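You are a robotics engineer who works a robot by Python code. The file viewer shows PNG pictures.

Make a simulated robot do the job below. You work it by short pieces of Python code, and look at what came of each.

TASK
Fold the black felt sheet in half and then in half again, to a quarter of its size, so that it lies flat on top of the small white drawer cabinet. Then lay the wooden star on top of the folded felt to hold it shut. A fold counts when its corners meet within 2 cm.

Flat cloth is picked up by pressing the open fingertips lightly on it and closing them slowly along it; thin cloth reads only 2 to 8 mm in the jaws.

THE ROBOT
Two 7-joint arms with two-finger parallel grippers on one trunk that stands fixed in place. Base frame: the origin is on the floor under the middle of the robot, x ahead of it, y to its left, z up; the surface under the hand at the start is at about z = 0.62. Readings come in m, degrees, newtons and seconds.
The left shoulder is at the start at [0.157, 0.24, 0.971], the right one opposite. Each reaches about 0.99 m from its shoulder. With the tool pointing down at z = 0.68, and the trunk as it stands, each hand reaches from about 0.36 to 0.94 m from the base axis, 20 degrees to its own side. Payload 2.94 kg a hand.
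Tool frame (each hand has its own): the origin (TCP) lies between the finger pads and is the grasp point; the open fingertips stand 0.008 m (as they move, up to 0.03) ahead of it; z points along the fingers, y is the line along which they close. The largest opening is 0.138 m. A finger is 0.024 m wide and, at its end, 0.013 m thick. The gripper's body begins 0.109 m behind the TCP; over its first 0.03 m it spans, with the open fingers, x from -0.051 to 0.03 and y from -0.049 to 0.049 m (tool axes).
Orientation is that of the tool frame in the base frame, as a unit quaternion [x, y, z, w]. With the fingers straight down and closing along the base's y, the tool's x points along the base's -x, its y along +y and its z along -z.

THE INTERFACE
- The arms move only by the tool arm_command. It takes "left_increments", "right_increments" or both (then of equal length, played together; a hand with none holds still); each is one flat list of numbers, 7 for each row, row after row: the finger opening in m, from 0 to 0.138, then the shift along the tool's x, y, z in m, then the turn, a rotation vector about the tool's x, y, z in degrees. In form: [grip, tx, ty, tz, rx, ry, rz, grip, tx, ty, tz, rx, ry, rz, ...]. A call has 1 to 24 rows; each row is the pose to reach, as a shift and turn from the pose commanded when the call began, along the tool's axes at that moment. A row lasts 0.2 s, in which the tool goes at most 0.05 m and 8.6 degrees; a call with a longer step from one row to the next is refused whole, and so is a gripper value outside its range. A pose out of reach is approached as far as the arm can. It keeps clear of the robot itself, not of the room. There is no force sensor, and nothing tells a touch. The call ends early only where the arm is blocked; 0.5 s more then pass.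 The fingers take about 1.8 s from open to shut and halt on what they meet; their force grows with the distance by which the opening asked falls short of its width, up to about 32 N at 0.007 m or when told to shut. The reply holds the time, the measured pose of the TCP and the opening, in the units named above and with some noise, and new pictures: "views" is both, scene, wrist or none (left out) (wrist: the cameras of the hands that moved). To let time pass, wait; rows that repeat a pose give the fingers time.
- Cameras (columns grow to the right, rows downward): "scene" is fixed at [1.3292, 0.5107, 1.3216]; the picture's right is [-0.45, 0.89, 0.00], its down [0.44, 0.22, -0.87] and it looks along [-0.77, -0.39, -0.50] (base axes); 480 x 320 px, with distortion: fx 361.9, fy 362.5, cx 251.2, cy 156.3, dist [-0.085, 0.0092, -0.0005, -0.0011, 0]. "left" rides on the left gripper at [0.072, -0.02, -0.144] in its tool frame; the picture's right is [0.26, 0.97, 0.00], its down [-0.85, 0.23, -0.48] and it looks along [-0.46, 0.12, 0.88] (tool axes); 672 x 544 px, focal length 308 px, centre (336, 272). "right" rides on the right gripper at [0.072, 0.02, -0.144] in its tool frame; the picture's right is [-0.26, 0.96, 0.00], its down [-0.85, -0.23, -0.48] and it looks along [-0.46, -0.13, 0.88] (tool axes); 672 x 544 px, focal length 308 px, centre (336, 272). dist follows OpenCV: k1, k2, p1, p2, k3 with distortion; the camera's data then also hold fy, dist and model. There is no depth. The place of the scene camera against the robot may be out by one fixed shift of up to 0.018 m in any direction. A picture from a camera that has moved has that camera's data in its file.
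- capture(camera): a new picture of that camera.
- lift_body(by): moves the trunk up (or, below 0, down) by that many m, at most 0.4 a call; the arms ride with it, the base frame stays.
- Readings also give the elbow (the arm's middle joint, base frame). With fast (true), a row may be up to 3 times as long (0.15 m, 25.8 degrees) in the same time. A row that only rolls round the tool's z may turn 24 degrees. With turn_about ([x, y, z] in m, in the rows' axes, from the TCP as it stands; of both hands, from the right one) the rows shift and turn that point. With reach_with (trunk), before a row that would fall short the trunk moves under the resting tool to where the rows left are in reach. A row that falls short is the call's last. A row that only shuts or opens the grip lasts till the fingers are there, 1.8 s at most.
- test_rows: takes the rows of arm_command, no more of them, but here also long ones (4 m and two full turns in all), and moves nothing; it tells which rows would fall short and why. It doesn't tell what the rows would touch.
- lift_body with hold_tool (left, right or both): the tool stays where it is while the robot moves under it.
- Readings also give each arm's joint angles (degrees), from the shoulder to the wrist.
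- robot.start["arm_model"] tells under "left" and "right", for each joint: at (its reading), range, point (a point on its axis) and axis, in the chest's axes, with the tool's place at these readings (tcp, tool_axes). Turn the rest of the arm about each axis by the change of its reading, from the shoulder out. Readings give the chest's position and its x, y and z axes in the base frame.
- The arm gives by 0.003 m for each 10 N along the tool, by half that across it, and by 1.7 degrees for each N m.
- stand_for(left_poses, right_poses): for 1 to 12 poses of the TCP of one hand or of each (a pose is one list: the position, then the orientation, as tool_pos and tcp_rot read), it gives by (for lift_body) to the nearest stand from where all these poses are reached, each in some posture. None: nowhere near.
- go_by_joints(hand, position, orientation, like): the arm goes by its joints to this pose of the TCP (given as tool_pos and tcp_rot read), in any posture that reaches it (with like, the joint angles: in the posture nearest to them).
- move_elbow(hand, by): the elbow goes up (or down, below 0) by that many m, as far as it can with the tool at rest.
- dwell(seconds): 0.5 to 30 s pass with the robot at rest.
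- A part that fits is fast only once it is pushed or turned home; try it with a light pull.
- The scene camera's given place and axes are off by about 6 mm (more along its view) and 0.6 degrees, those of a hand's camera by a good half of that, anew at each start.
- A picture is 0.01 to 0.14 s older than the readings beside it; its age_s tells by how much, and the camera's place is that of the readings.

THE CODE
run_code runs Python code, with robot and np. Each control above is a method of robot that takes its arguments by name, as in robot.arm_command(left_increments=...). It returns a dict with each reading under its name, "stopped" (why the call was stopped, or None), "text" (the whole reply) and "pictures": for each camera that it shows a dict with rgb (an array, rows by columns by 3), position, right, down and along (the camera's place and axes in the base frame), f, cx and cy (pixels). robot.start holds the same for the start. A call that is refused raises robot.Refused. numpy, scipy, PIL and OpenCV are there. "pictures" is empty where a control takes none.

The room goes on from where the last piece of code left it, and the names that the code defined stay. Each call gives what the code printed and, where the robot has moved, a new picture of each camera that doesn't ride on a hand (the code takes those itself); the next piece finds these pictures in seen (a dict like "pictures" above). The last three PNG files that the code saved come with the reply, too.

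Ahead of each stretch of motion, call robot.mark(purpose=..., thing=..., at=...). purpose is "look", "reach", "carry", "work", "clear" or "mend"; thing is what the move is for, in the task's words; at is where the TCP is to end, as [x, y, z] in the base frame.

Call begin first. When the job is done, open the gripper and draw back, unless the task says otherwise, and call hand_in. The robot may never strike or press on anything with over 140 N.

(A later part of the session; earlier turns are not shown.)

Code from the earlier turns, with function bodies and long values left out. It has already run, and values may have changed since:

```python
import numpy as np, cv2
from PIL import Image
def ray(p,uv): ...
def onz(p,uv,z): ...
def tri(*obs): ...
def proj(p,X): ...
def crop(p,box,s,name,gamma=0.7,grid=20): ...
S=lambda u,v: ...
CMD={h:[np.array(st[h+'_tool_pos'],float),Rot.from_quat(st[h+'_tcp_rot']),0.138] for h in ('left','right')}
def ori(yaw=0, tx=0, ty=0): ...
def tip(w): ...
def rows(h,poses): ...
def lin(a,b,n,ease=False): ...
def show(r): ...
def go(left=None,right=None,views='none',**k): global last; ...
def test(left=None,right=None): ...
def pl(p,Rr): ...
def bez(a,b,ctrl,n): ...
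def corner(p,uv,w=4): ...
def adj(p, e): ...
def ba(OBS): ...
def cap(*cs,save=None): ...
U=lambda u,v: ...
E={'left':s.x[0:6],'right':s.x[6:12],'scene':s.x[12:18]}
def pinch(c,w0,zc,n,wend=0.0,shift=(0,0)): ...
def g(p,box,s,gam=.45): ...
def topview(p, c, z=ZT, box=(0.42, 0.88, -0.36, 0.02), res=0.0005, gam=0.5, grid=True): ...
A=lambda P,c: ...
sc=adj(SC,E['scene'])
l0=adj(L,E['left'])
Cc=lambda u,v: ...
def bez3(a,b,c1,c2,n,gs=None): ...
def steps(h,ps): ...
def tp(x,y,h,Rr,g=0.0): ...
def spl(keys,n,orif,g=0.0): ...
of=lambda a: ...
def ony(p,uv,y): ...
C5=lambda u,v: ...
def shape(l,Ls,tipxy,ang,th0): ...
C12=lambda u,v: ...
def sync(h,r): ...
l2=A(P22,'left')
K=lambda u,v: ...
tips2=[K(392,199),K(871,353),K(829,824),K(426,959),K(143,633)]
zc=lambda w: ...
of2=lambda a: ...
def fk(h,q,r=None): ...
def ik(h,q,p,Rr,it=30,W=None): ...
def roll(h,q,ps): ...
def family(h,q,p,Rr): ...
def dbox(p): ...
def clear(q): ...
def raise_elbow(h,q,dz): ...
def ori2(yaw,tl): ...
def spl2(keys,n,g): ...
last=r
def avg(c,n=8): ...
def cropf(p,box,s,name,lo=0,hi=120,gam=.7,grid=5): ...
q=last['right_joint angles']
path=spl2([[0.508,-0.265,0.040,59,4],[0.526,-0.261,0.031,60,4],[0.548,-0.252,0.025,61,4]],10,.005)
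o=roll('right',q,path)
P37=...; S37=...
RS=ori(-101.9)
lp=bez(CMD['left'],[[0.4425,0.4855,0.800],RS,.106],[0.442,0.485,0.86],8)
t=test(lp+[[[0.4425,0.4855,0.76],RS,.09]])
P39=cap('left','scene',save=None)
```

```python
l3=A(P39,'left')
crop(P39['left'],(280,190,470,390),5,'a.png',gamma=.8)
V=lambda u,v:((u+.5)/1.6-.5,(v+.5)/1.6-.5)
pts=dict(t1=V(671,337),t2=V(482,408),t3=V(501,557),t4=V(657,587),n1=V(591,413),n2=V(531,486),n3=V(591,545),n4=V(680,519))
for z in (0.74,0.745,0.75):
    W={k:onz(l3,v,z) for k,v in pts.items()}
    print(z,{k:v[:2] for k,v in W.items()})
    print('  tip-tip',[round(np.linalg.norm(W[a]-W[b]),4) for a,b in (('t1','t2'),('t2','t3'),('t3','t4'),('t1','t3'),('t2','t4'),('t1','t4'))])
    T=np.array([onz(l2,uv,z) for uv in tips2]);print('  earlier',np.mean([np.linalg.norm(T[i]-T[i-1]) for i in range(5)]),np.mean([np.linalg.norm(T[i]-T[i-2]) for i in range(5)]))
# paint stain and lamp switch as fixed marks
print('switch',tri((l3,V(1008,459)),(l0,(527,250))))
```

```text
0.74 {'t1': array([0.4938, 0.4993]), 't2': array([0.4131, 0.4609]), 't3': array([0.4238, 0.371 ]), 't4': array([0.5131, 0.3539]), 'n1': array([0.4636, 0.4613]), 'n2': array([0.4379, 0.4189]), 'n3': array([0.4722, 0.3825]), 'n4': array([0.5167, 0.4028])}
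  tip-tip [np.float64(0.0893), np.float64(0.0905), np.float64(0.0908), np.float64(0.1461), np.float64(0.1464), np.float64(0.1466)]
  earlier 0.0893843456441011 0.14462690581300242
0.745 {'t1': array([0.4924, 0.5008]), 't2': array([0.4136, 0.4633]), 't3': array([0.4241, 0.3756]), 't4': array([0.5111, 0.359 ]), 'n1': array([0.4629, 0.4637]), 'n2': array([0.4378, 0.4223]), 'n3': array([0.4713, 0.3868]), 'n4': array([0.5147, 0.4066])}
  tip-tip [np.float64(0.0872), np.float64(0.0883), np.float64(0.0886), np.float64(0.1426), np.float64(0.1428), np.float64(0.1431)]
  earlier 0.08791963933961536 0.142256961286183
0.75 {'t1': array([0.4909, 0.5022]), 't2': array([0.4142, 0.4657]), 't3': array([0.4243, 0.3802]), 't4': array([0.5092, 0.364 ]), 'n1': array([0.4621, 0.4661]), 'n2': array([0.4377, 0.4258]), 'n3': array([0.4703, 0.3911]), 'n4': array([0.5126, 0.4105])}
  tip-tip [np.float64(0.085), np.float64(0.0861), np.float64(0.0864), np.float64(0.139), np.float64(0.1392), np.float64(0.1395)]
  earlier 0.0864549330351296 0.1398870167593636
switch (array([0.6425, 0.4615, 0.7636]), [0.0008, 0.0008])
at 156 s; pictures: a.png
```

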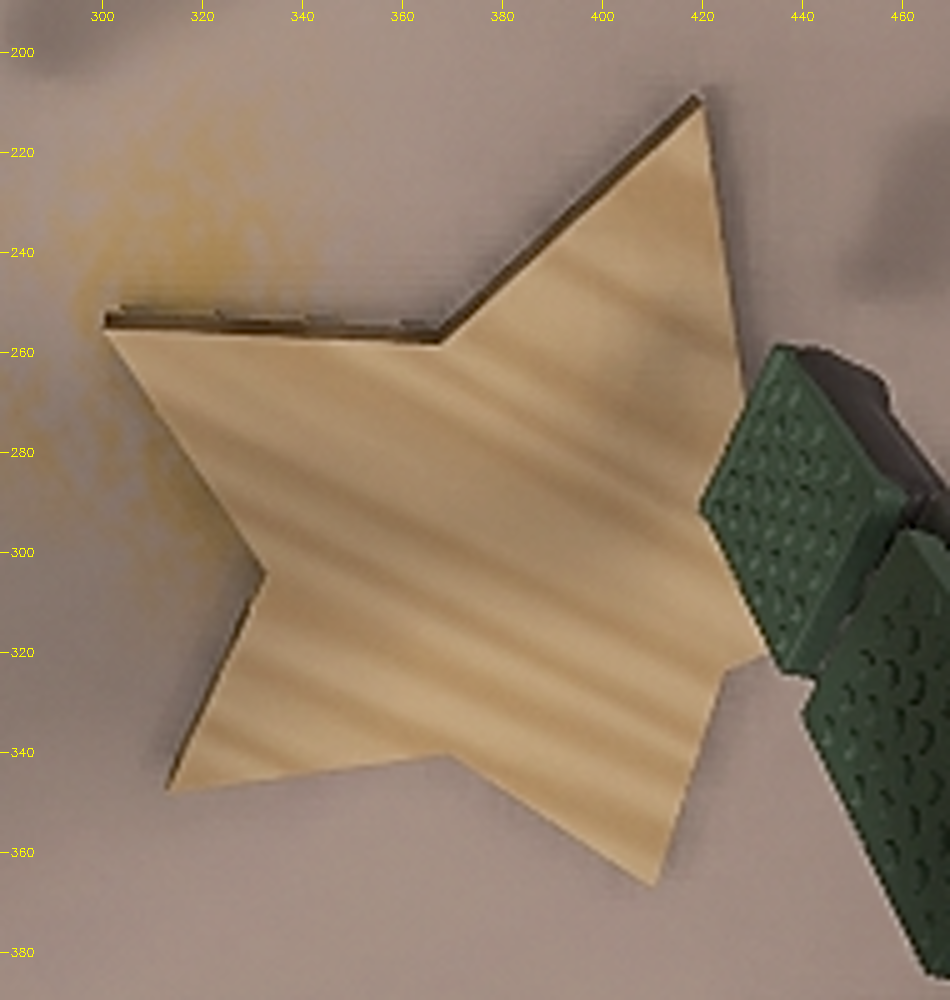

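```python
RS=ori(-101.5)
robot.mark(purpose='reach',thing='wooden star',at=[0.4765,0.4158,0.7645])
lp=bez3(CMD['left'],[[0.4765,0.4158,0.7645],RS,.106],[0.46,0.45,0.802],[0.4765,0.4158,0.805],10)
r=go(lp,None)
if r['stopped']: sync('left',r)
P40=cap('left')
Image.fromarray(g(P40['left'],(160,40,540,400),2.8,.8)).save('a.png')
```

```text
t 159.0 stopped None
left [0.475  0.4163 0.7646] err [-1.5  0.5  0.1] rot err [ 0.  0. -0.] grip 0.1065 J [98.6, 115.4, -77.4, 140.3, 105.1, -79.6, -54.8] elb [0.1706, 0.5977, 1.0754]
right [ 0.549  -0.282   0.6595] err [-1.0744 -0.3354 -0.4835] rot err [-0.2 -0.2 -0. ] grip 0.0049 J [69.6, 93.4, -72.6, 104.0, 161.8, -57.8, -13.1] elb [0.2849, -0.5951, 0.9854]
at 159 s; pictures: scene, a.png
```

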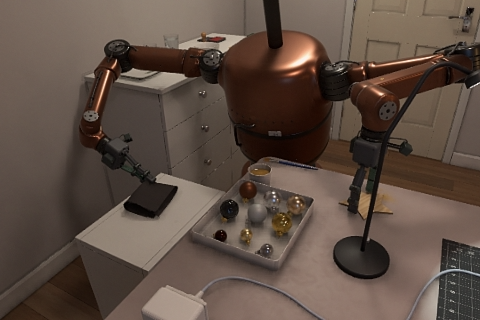

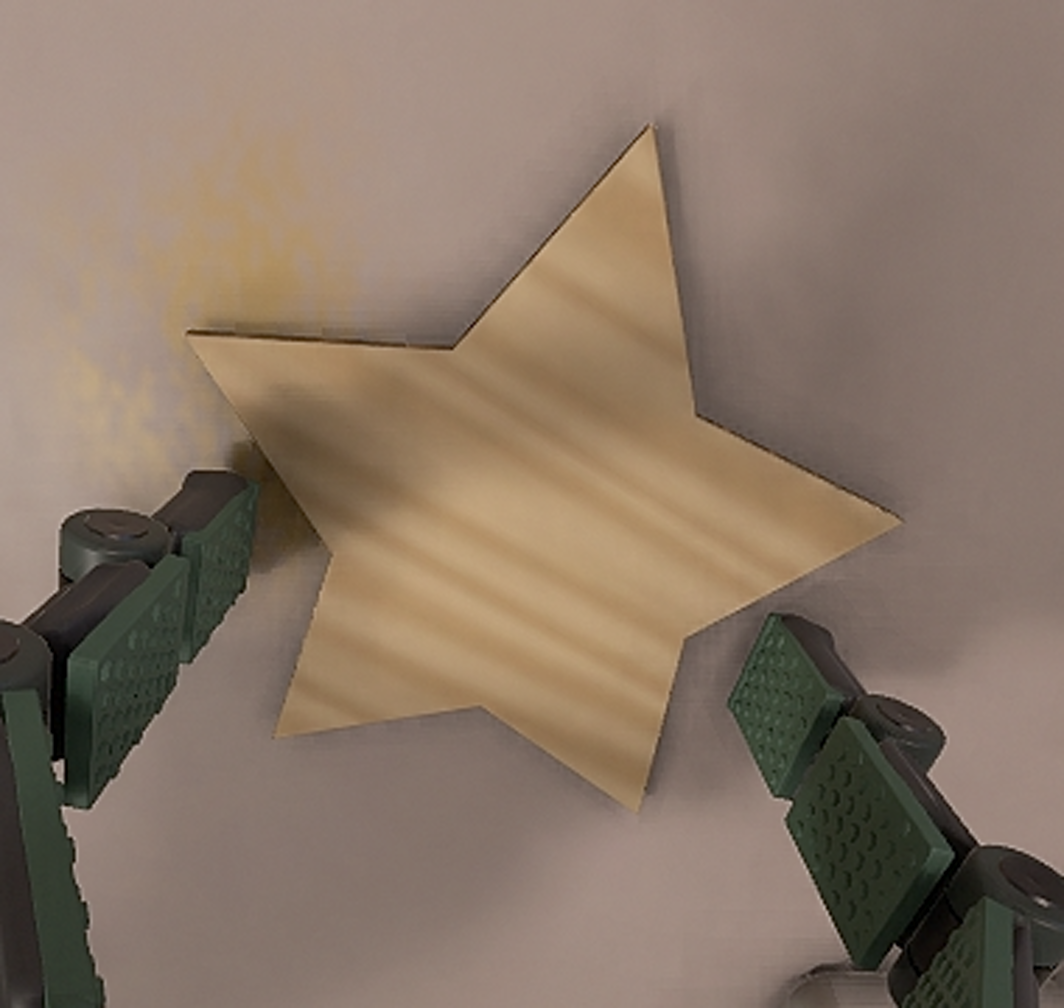

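```python
l4=A(P40,'left');W4=lambda u,v:(160+(u+.5)/2.8-.5,40+(v+.5)/2.8-.5)
K3=lambda u,v:(280+(u+.5)/5-.5,190+(v+.5)/5-.5)
for a,b in [((652,125),(703,101)),((187,335),(105,329)),((274,739),(169,791)),((638,812),(656,886)),((454,349),(441,345)),((332,553),(266,571)),((481,707),(451,754)),((684,639),(725,669))]:
    print(tri((l4,W4(*a)),(l3,K3(*b))))
for z in (0.740,0.744,0.748):
    a=onz(l4,W4(258,486),z);b=onz(l4,W4(771,614),z);T=[onz(l4,W4(*uv),z) for uv in [(652,125),(187,335),(274,739),(638,812),(904,521)]]
    print(z,'finger gap',np.linalg.norm(a-b).round(4),(a+b)/2,'star R',np.mean(np.linalg.norm(T-np.mean(T,0),axis=1)).round(4),np.mean(T,0))
```

```text
(array([0.4916, 0.5022, 0.7487]), [0.0003, 0.0003])
(array([0.4141, 0.4655, 0.75  ]), [0.0003, 0.0003])
(array([0.4248, 0.3811, 0.7508]), [0.0, 0.0])
(array([0.507 , 0.3702, 0.7565]), [0.0001, 0.0001])
(array([0.4612, 0.4664, 0.7516]), [0.0002, 0.0002])
(array([0.4387, 0.4262, 0.7507]), [0.0002, 0.0002])
(array([0.4702, 0.3939, 0.7532]), [0.0001, 0.0001])
(array([0.5117, 0.4118, 0.7509]), [0.0003, 0.0003])
0.74 finger gap 0.1123 [0.4774 0.4245 0.74  ] star R 0.0773 [0.4785 0.4267 0.74  ]
0.744 finger gap 0.1096 [0.4772 0.4261 0.744 ] star R 0.0754 [0.4782 0.4282 0.744 ]
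0.748 finger gap 0.107 [0.4769 0.4277 0.748 ] star R 0.0736 [0.4779 0.4298 0.748 ]
at 159 s; pictures: none, as the robot has not moved
```

```python
robot.mark(purpose='reach',thing='wooden star',at=[0.4775,0.4158,0.762])
lp=[[np.array([0.4775,0.4158,z]),RS,w] for z,w in ((0.7625,.100),(0.762,.093),(0.762,.080))]
r=go(lp,None)
if r['stopped']: sync('left',r)
P41=cap('left')
Image.fromarray(g(P41['left'],(160,40,540,400),2.8,.8)).save('a.png')
```

```text
t 160.1 stopped None
left [0.4767 0.4162 0.7664] err [-0.8  0.4  4.4] rot err [ 0.1 -0.1 -0.1] grip 0.0816 J [98.5, 115.2, -77.2, 140.1, 105.2, -79.7, -54.9] elb [0.172, 0.6013, 1.0751]
right [ 0.5486 -0.2821  0.6594] err [-1.4744 -0.4354 -0.5835] rot err [-0.  -0.3 -0.1] grip 0.0049 J [69.5, 93.3, -72.7, 103.9, 161.8, -57.8, -13.1] elb [0.2849, -0.5951, 0.9854]
at 160 s; pictures: scene, a.png
```

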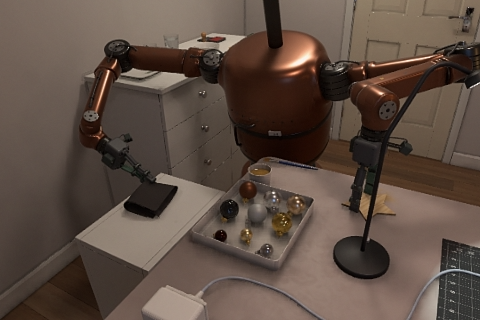

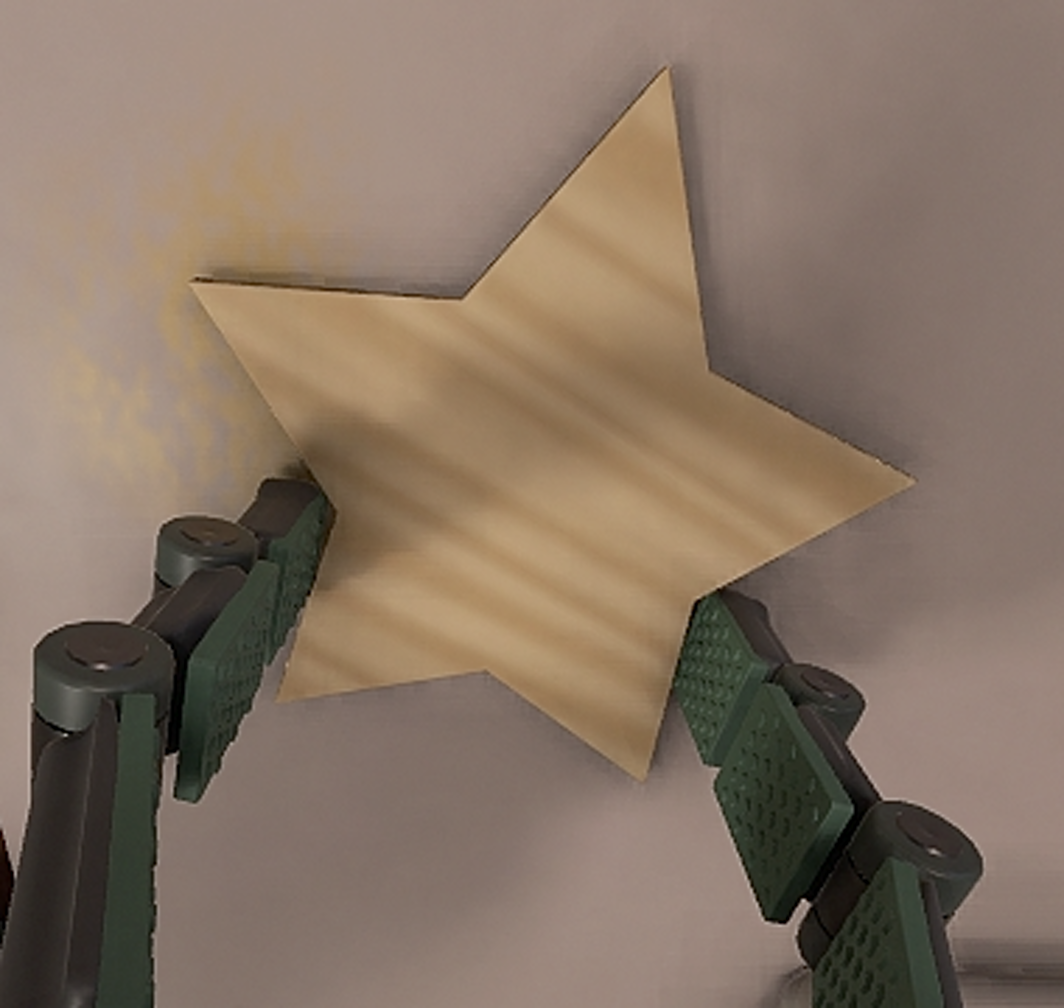

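```python
a=[np.array([0.477,0.416,0.7655]),RS,0.074]
up=lin(a,[np.array([0.478,0.412,0.80]),RS,0.074],4)
lp=[a]+up
t=test(lp)
robot.mark(purpose='carry',thing='wooden star',at=[0.612,-0.207,0.68])
r=go(lp,None)
P42=cap('left')
Image.fromarray(g(P42['left'],(160,40,540,400),2.8,.8)).save('a.png')
lp=bez3(CMD['left'],[[0.60,0.055,0.85],ori(-105),.074],[0.48,0.40,0.88],[0.56,0.2,0.885],15)
o=roll('left',r['left_joint angles'],lp);print(steps('left',lp));print(o[::3],o[-1])
if 0.075<r['left_grip_width']<0.09 and not r['stopped']:
    t=test(lp+[[[0.61,-0.2,0.72],ori(-142),.074],[[0.60,-0.215,0.66],ori(-142),.074]])
```

```text
every row is in reach
t 161.6 stopped None
left [0.4756 0.4121 0.8001] err [-2.4  0.1  0.1] rot err [ 0.1 -0.1 -0.1] grip 0.0813 J [101.3, 115.5, -73.0, 139.0, 110.2, -84.7, -54.9] elb [0.1691, 0.5968, 1.0794]
right [ 0.549  -0.2821  0.66  ] err [-1.0744 -0.4354  0.0165] rot err [-0.  -0.2 -0. ] grip 0.0049 J [69.6, 93.4, -72.6, 104.0, 161.8, -57.8, -13.1] elb [0.2849, -0.5951, 0.9854]
(np.float64(0.039103636407346175), np.float64(0.29296566297989035))
[(array([102., 115., -72., 138., 111., -86., -55.]), array([0.173, 0.597, 1.079])), (array([106., 110., -68., 137., 116., -91., -50.]), array([0.204, 0.595, 1.08 ])), (array([110.,  96., -65., 134., 118., -94., -38.]), array([0.289, 0.572, 1.082])), (array([114.,  78., -66., 128., 115., -95., -26.]), array([0.394, 0.508, 1.084])), (array([116.,  62., -69., 119., 111., -94., -20.]), array([0.462, 0.43 , 1.08 ]))] (array([116.,  55., -70., 115., 109., -93., -19.]), array([0.484, 0.393, 1.076]))
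every row is in reach
at 162 s; pictures: scene, a.png
```

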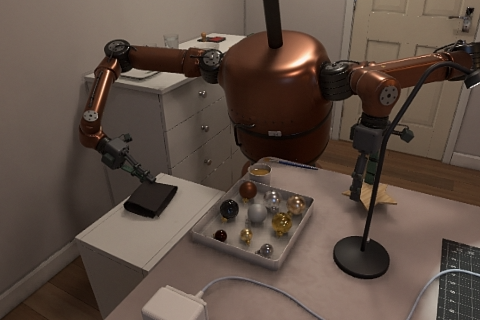

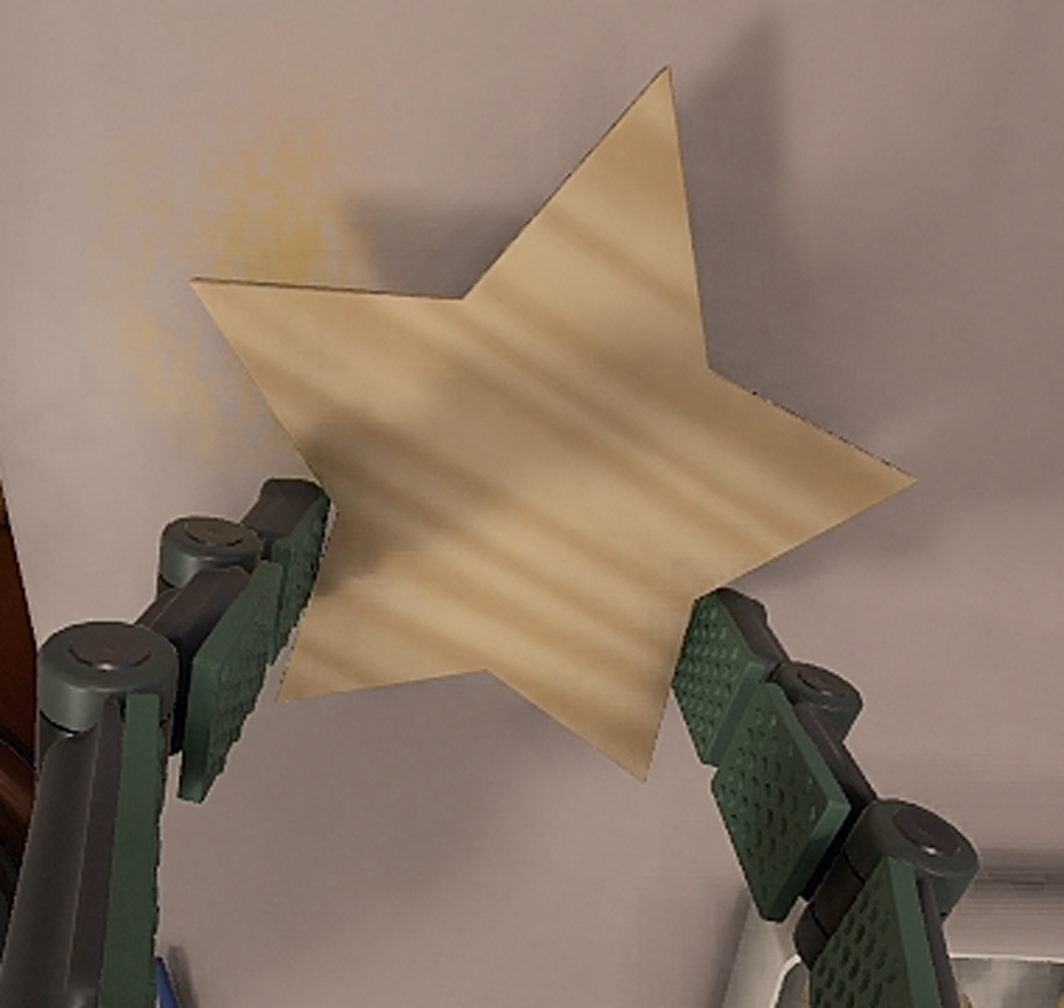

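```python
r=go(lp,None);print(r['chest position'])
if r['stopped']: sync('left',r)
L43=avg('left',4);S43=avg('scene',8)
Image.fromarray(g(L43,(0,0,672,544),1.6,.6)).save('a.png')
u,v=proj(adj(L43,E['left']),[0.62,-0.19,0.63])[0].astype(int);print(u,v)
cropf(L43,(u-90,v-60,u+90,v+60),7,'b.png',lo=0,hi=160,gam=.6,grid=10)
cropf(S43,(115,165,190,225),16,'c.png',lo=5,hi=130,gam=.55)
```

```text
t 165.2 stopped None
left [0.5983 0.054  0.8497] err [-1.7 -1.  -0.3] rot err [-0.1 -0.2  0. ] grip 0.0813 J [118.7, 55.7, -74.0, 114.8, 110.0, -90.3, -19.2] elb [0.4764, 0.394, 1.0945]
right [ 0.5491 -0.2823  0.6596] err [-0.9744 -0.6354 -0.3835] rot err [-0.  -0.3 -0.1] grip 0.0049 J [69.1, 92.5, -72.9, 103.1, 161.7, -57.8, -13.4] elb [0.2895, -0.5938, 0.9875]
[0.1086, -0.0005, 0.9563]
352 340
at 165 s; pictures: scene, a.png, b.png, c.png
```

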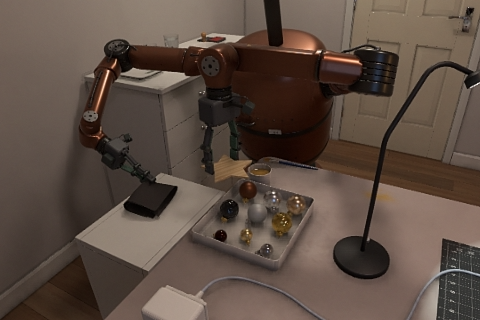

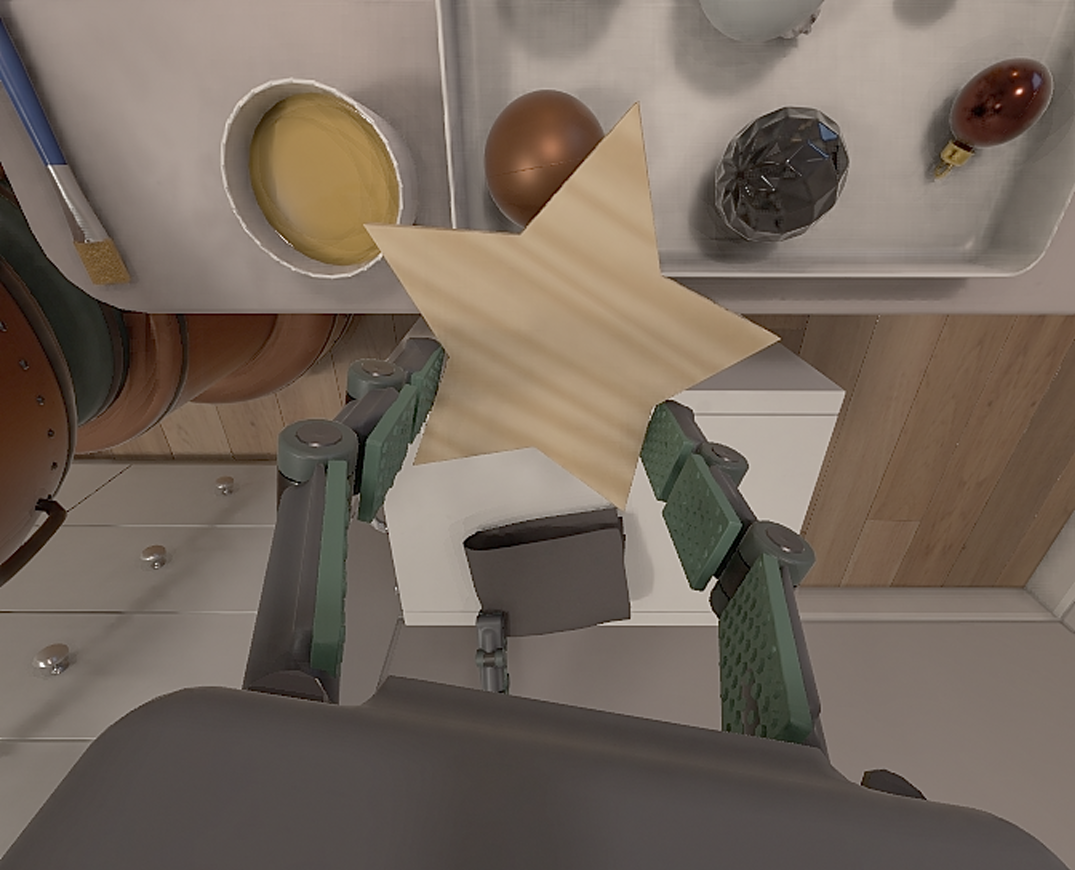

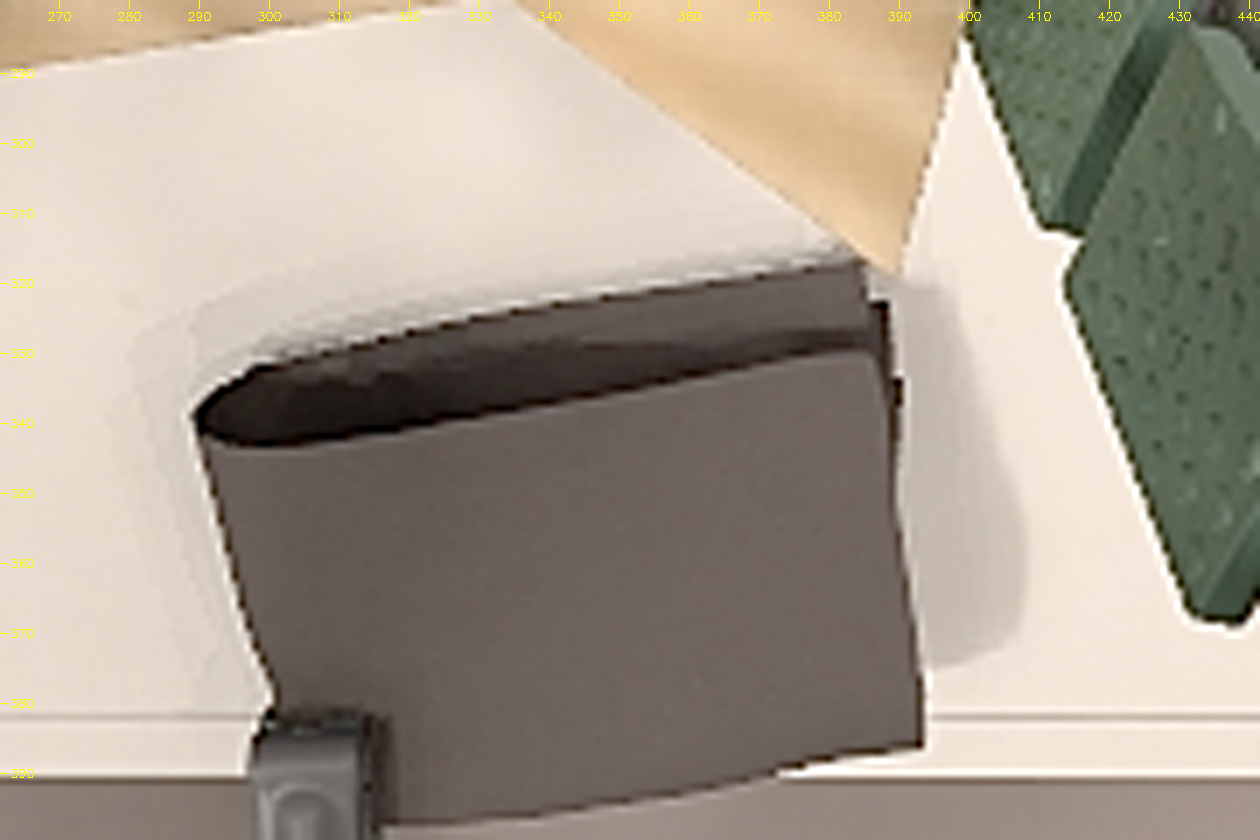

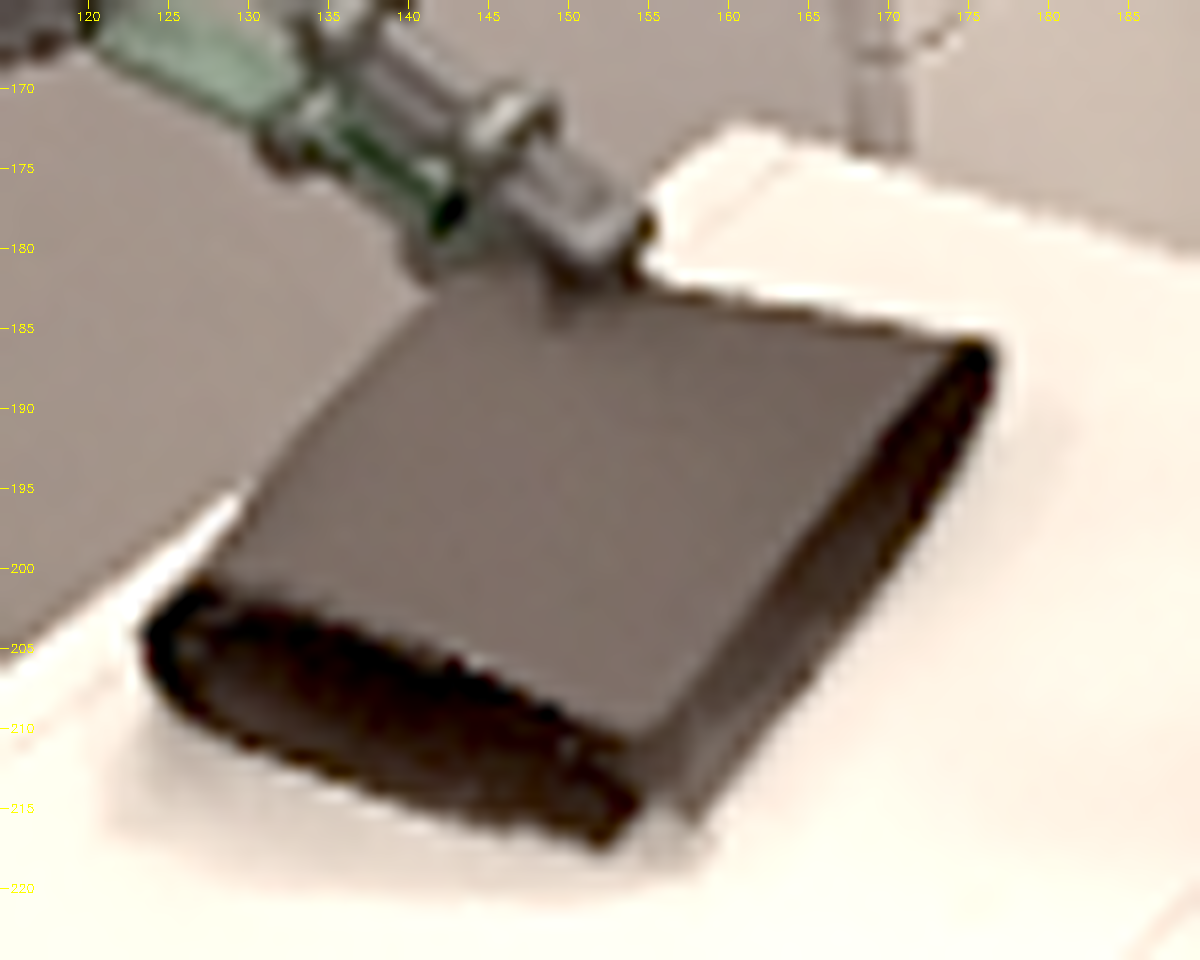

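```python
l5=adj(L43,E['left'])
B7=lambda a,b:(u-90+(a+.5)/7-.5,v-60+(b+.5)/7-.5)
C16=lambda a,b:(115+(a+.5)/16-.5,165+(b+.5)/16-.5)
print('top outer',tri((l5,B7(880,346)),(sc,C16(652,735))))
print('top inner',tri((l5,B7(864,258)),(sc,C16(702,824))))
print('bot inner',tri((l5,B7(888,300)),(sc,C16(606,852))))
print('bot outer',tri((l5,B7(903,378)),(sc,C16(505,830))),onz(l5,B7(903,378),.618))
print('crease end',tri((l5,B7(195,415)),(sc,C16(995,360))))
print('fold far end',tri((l5,B7(924,742)),(sc,C16(145,625))))
print('cab edge',onz(l5,B7(600,777),.615),onz(l5,B7(600,777),.62))
```

```text
top outer (array([ 0.6693, -0.1549,  0.6424]), [0.0026, 0.0026])
top inner (array([ 0.6682, -0.1471,  0.6226]), [0.0027, 0.0027])
bot inner (array([ 0.6762, -0.1654,  0.6144]), [0.0023, 0.0023])
bot outer (array([ 0.6812, -0.1864,  0.6158]), [0.0023, 0.0023]) [ 0.6812 -0.1875  0.618 ]
crease end (array([ 0.5243, -0.1818,  0.6329]), [0.0021, 0.0021])
fold far end (array([ 0.6885, -0.2683,  0.6445]), [0.0038, 0.0038])
cab edge [ 0.6156 -0.3204  0.615 ] [ 0.6153 -0.3145  0.62  ]
at 165 s; pictures: none, as the robot has not moved
```

```python
l6=A(P41,'left')
T=np.array([onz(l6,W4(*uv),0.7475) for uv in [(667,68),(191,282),(277,701),(645,781),(915,481)]]);cst=T.mean(0)
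off=RS.inv().apply(cst-np.array([0.4767,0.4162,0.7664]));print(off,np.linalg.norm(T-cst,axis=1))
r7=adj(P37['right'],E['right']);print('bottom crease end',onz(r7,(355,193),.622),'top',onz(r7,(375,178),.636))
PV=np.array([0.545,-0.262])
def starpose(ang,z,rad=0.086,g=.074,d=(0,0)):
    c=PV+rad*np.array([np.cos(np.radians(ang)),np.sin(np.radians(ang))])+np.array(d);Rr=ori(ang-180)
    o=Rr.apply(off);return [np.array([c[0]-o[0],c[1]-o[1],z]),Rr,g]
a=starpose(43,0.700);print(a[0])
lp=bez3(CMD['left'],a,[0.605,-0.08,0.85],[a[0][0],a[0][1],0.80],15)
print(steps('left',lp))
o=roll('left',last['left_joint angles'],lp+[starpose(43,.66),starpose(30,.66)]);print(o[-3:])
t=test(lp+[starpose(43,.66),starpose(30,.66)])
if 'short' not in t['text']:
    robot.mark(purpose='carry',thing='wooden star',at=list(map(float,starpose(43,.662)[0])))
    r=go(lp,None);print(r['chest position'])
    if r['stopped']: sync('left',r)
    P44=cap('left','right','scene',save='44')
```

```text
[ 0.0213 -0.0005  0.0189] [0.0741 0.0741 0.0741 0.0743 0.0742]
bottom crease end [ 0.5345 -0.1743  0.622 ] top [ 0.527  -0.1611  0.636 ]
[ 0.5926 -0.2182  0.7   ]
(np.float64(0.030047624145520424), np.float64(2.678543204387543))
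[(array([115.,  12., -82.,  81.,  96., -82., -44.]), array([0.513, 0.129, 1.   ])), (array([112.,  11., -84.,  81.,  94., -80., -44.]), array([0.514, 0.127, 0.977])), (array([112.,   8., -84.,  76.,  94., -80., -59.]), array([0.509, 0.112, 0.974]))]
every row is in reach
t 169.6 stopped None
left [ 0.5926 -0.2199  0.7012] err [-0.0037 -1.6596  1.2   ] rot err [-0.3  0.   0.1] grip 0.0813 J [115.3, 12.2, -81.4, 81.9, 96.3, -82.2, -43.6] elb [0.5167, 0.1327, 1.0002]
right [ 0.5492 -0.2828  0.6601] err [-0.8744 -1.1354  0.1165] rot err [-0.  -0.3 -0.1] grip 0.0049 J [69.2, 92.7, -72.8, 103.3, 161.7, -57.8, -13.4] elb [0.2869, -0.5941, 0.9873]
[0.1101, -0.0008, 0.9547]
at 170 s; pictures: scene, left44.png, right44.png, scene44.png
```

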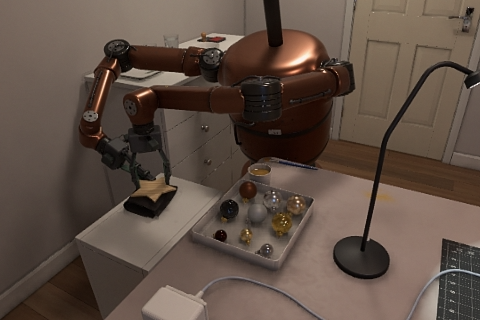

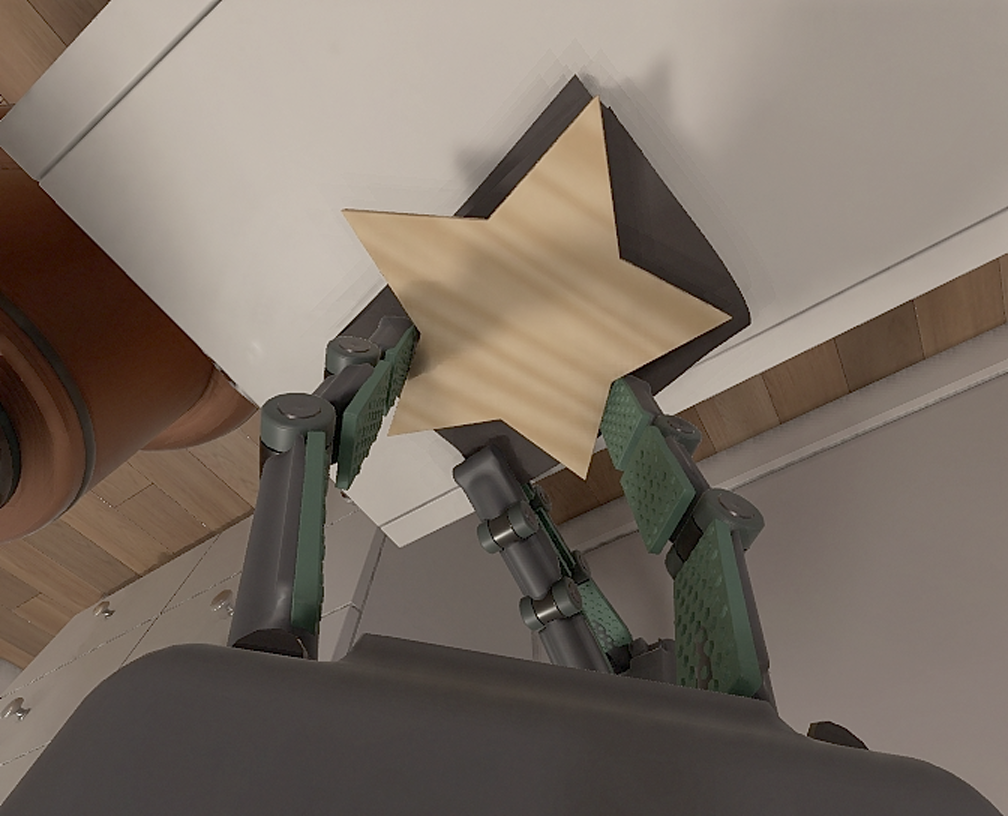

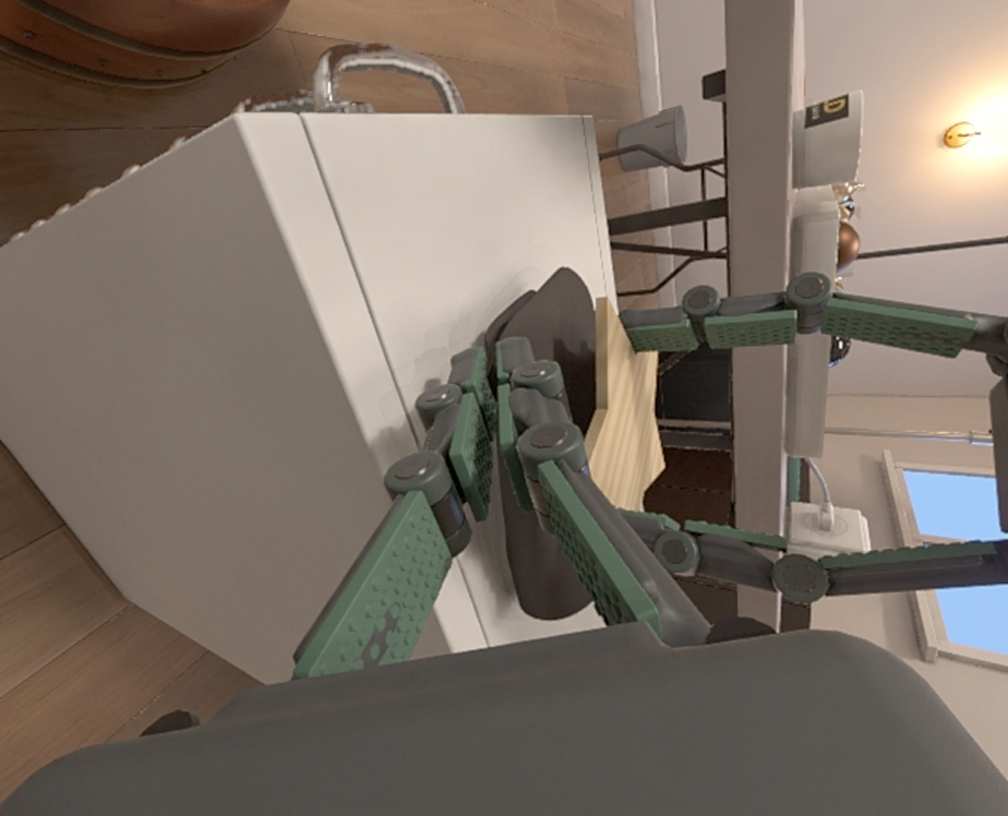

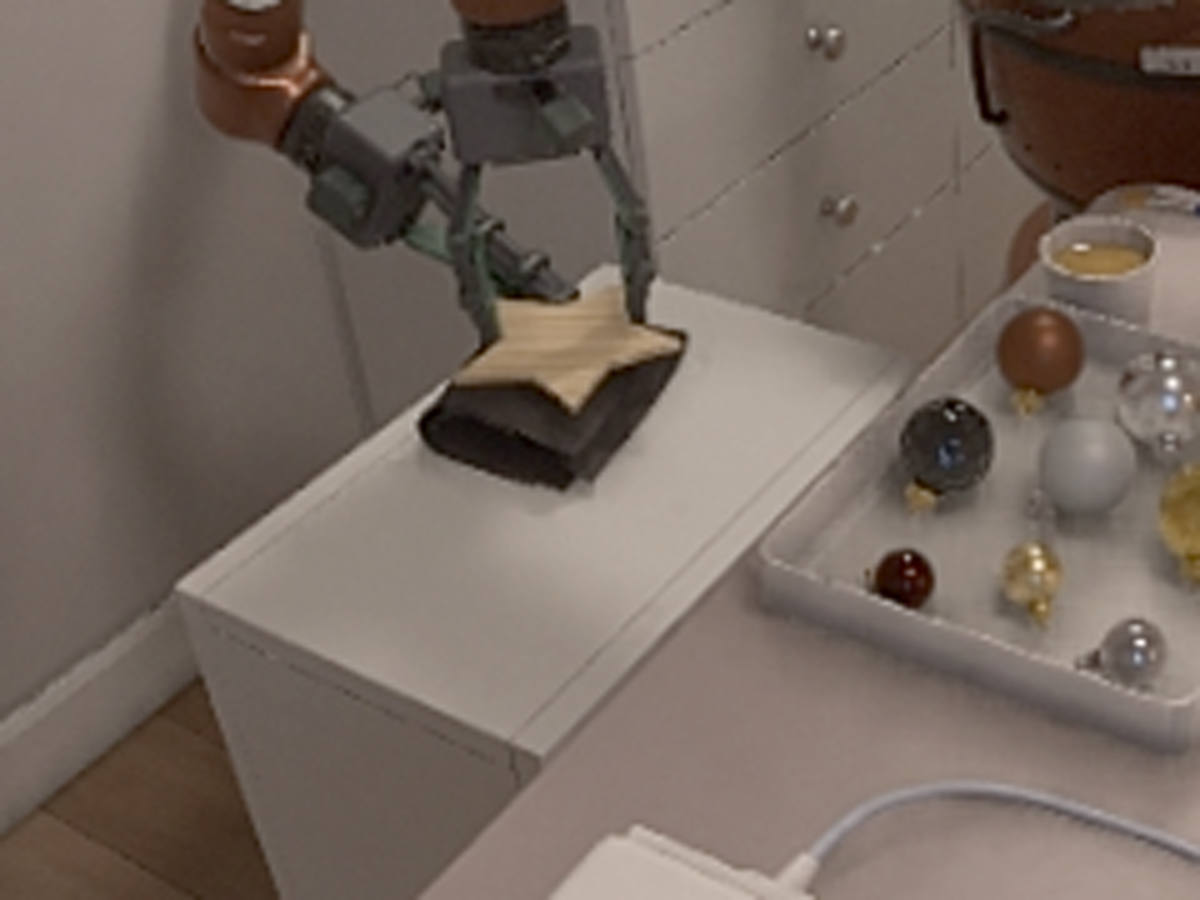

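```python
lp=lin(CMD['left'],starpose(43,0.664),9,True)
c=CMD['right'];rp=lin(c,[c[0]+[0,0,-0.004],c[1],c[2]],9,True)
r=go(lp,rp)
if r['stopped']: sync('left',r);sync('right',r)
def look(tag):
    Lp=avg('left',3);Sp=avg('scene',8);Rp=cap('right')['right']
    cropf(Lp,(270,10,540,290),4,'a.png',lo=0,hi=170,gam=.55,grid=20)
    cropf(Sp,(115,170,190,225),16,'b.png',lo=5,hi=130,gam=.55)
    crop(Rp,(280,150,470,440),3,'c.png',gamma=.5)
    return dict(left=Lp,scene=Sp,right=Rp)
P45=look(45)
```

```text
t 172.3 stopped None
left [ 0.5904 -0.2183  0.6638] err [-2.2037 -0.0596 -0.2   ] rot err [-0.3  0.   0.1] grip 0.0813 J [112.3, 11.3, -83.4, 82.2, 93.4, -80.0, -43.0] elb [0.5174, 0.1308, 0.9759]
right [ 0.5515 -0.2828  0.6553] err [ 1.4256 -1.1354 -0.6835] rot err [-0.  -0.2 -0.1] grip 0.0049 J [68.8, 92.2, -72.9, 103.0, 161.6, -57.7, -13.7] elb [0.2885, -0.5933, 0.9831]
at 172 s; pictures: scene, a.png, b.png, c.png
```

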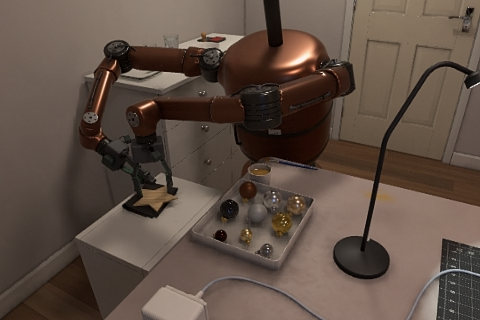

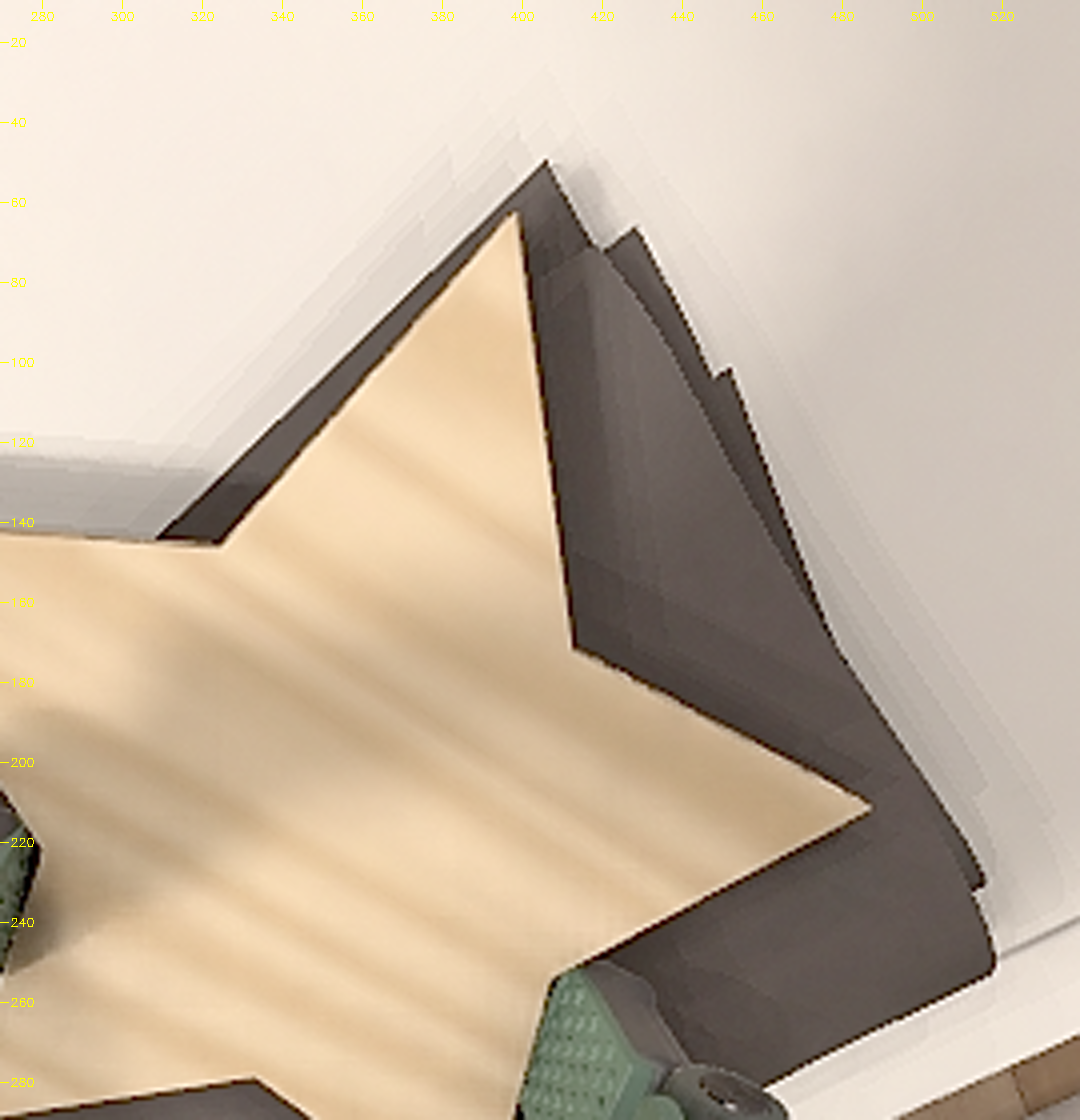

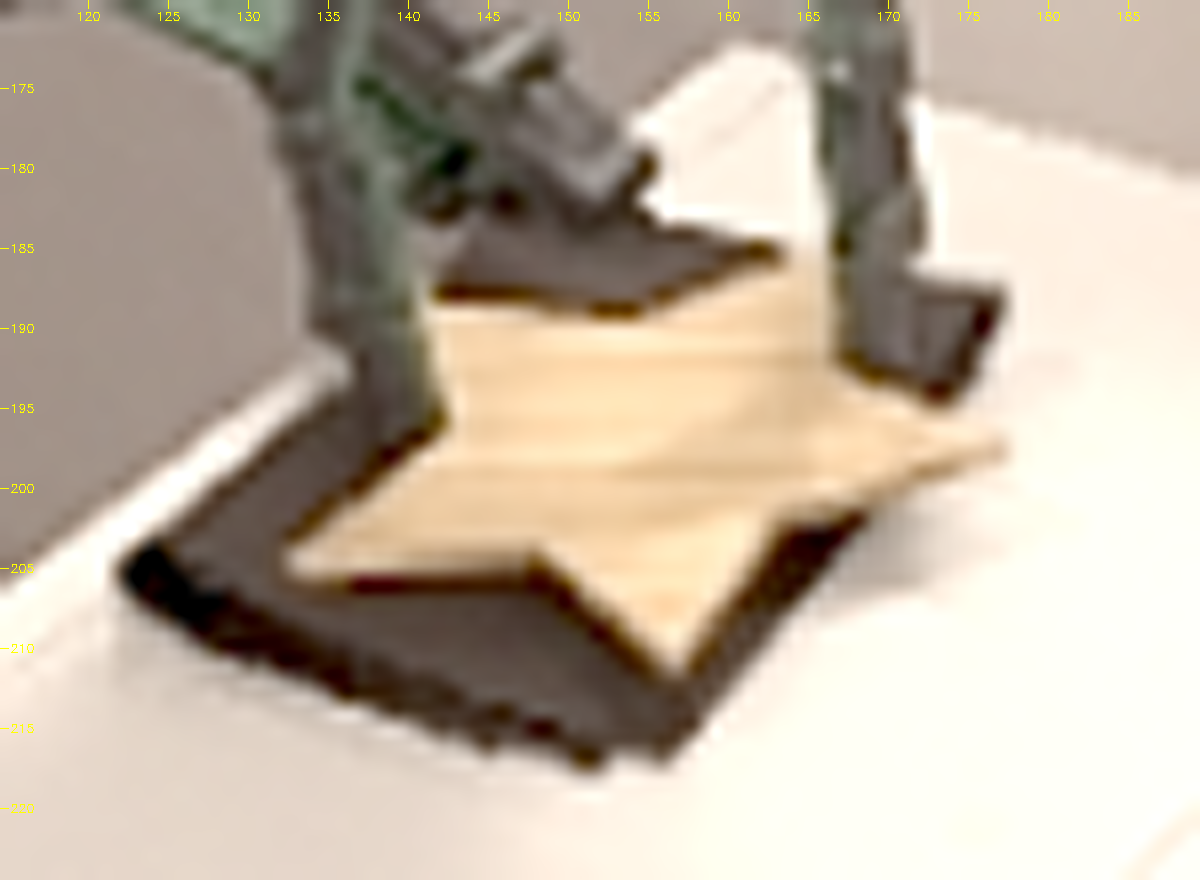

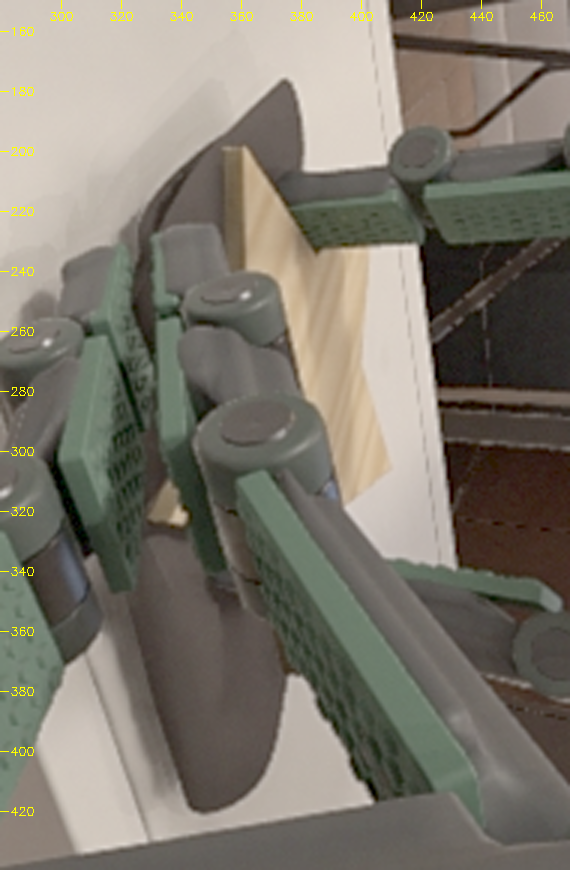

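```python
D4=lambda a,b:(270+(a+.5)/4-.5,10+(b+.5)/4-.5)
def corners(Pp,px,zs=(0.630,0.626,0.622,0.620)):
    l=adj(Pp['left'],E['left']);X=np.array([onz(l,D4(*uv),z) for uv,z in zip(px,zs)]);print(X)
    print((np.linalg.norm(X[:,None]-X[None],axis=2)*100).round(1));return X
corners(P45,[(592,246),(547,161),(636,228),(731,369)])
robot.mark(purpose='work',thing='black felt sheet: bring the corners of the second fold together',at=list(map(float,starpose(35,.664)[0])))
lp=[starpose(a,0.664) for a in np.linspace(43,35,9)[1:]]
r=go(lp,None)
if r['stopped']: sync('left',r)
P46=look(46)
```

```text
[[ 0.6696 -0.1595  0.63  ]
 [ 0.6695 -0.1489  0.626 ]
 [ 0.6771 -0.1612  0.622 ]
 [ 0.6821 -0.1828  0.62  ]]
[[0.  1.1 1.1 2.8]
 [1.1 0.  1.5 3.7]
 [1.1 1.5 0.  2.2]
 [2.8 3.7 2.2 0. ]]
t 174.3 stopped None
left [ 0.5971 -0.2241  0.6633] err [-1.1306  1.1915 -0.7   ] rot err [-0.2  0.4  0.3] grip 0.0813 J [112.6, 9.7, -83.5, 78.9, 94.2, -80.0, -52.7] elb [0.5111, 0.1226, 0.9773]
right [ 0.5516 -0.2834  0.6569] err [ 1.5256 -1.7354  0.9165] rot err [-0.  -0.3 -0.1] grip 0.0049 J [68.8, 92.3, -72.8, 103.0, 161.6, -57.7, -13.6] elb [0.2858, -0.593, 0.9866]
at 174 s; pictures: scene, a.png, b.png, c.png
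```

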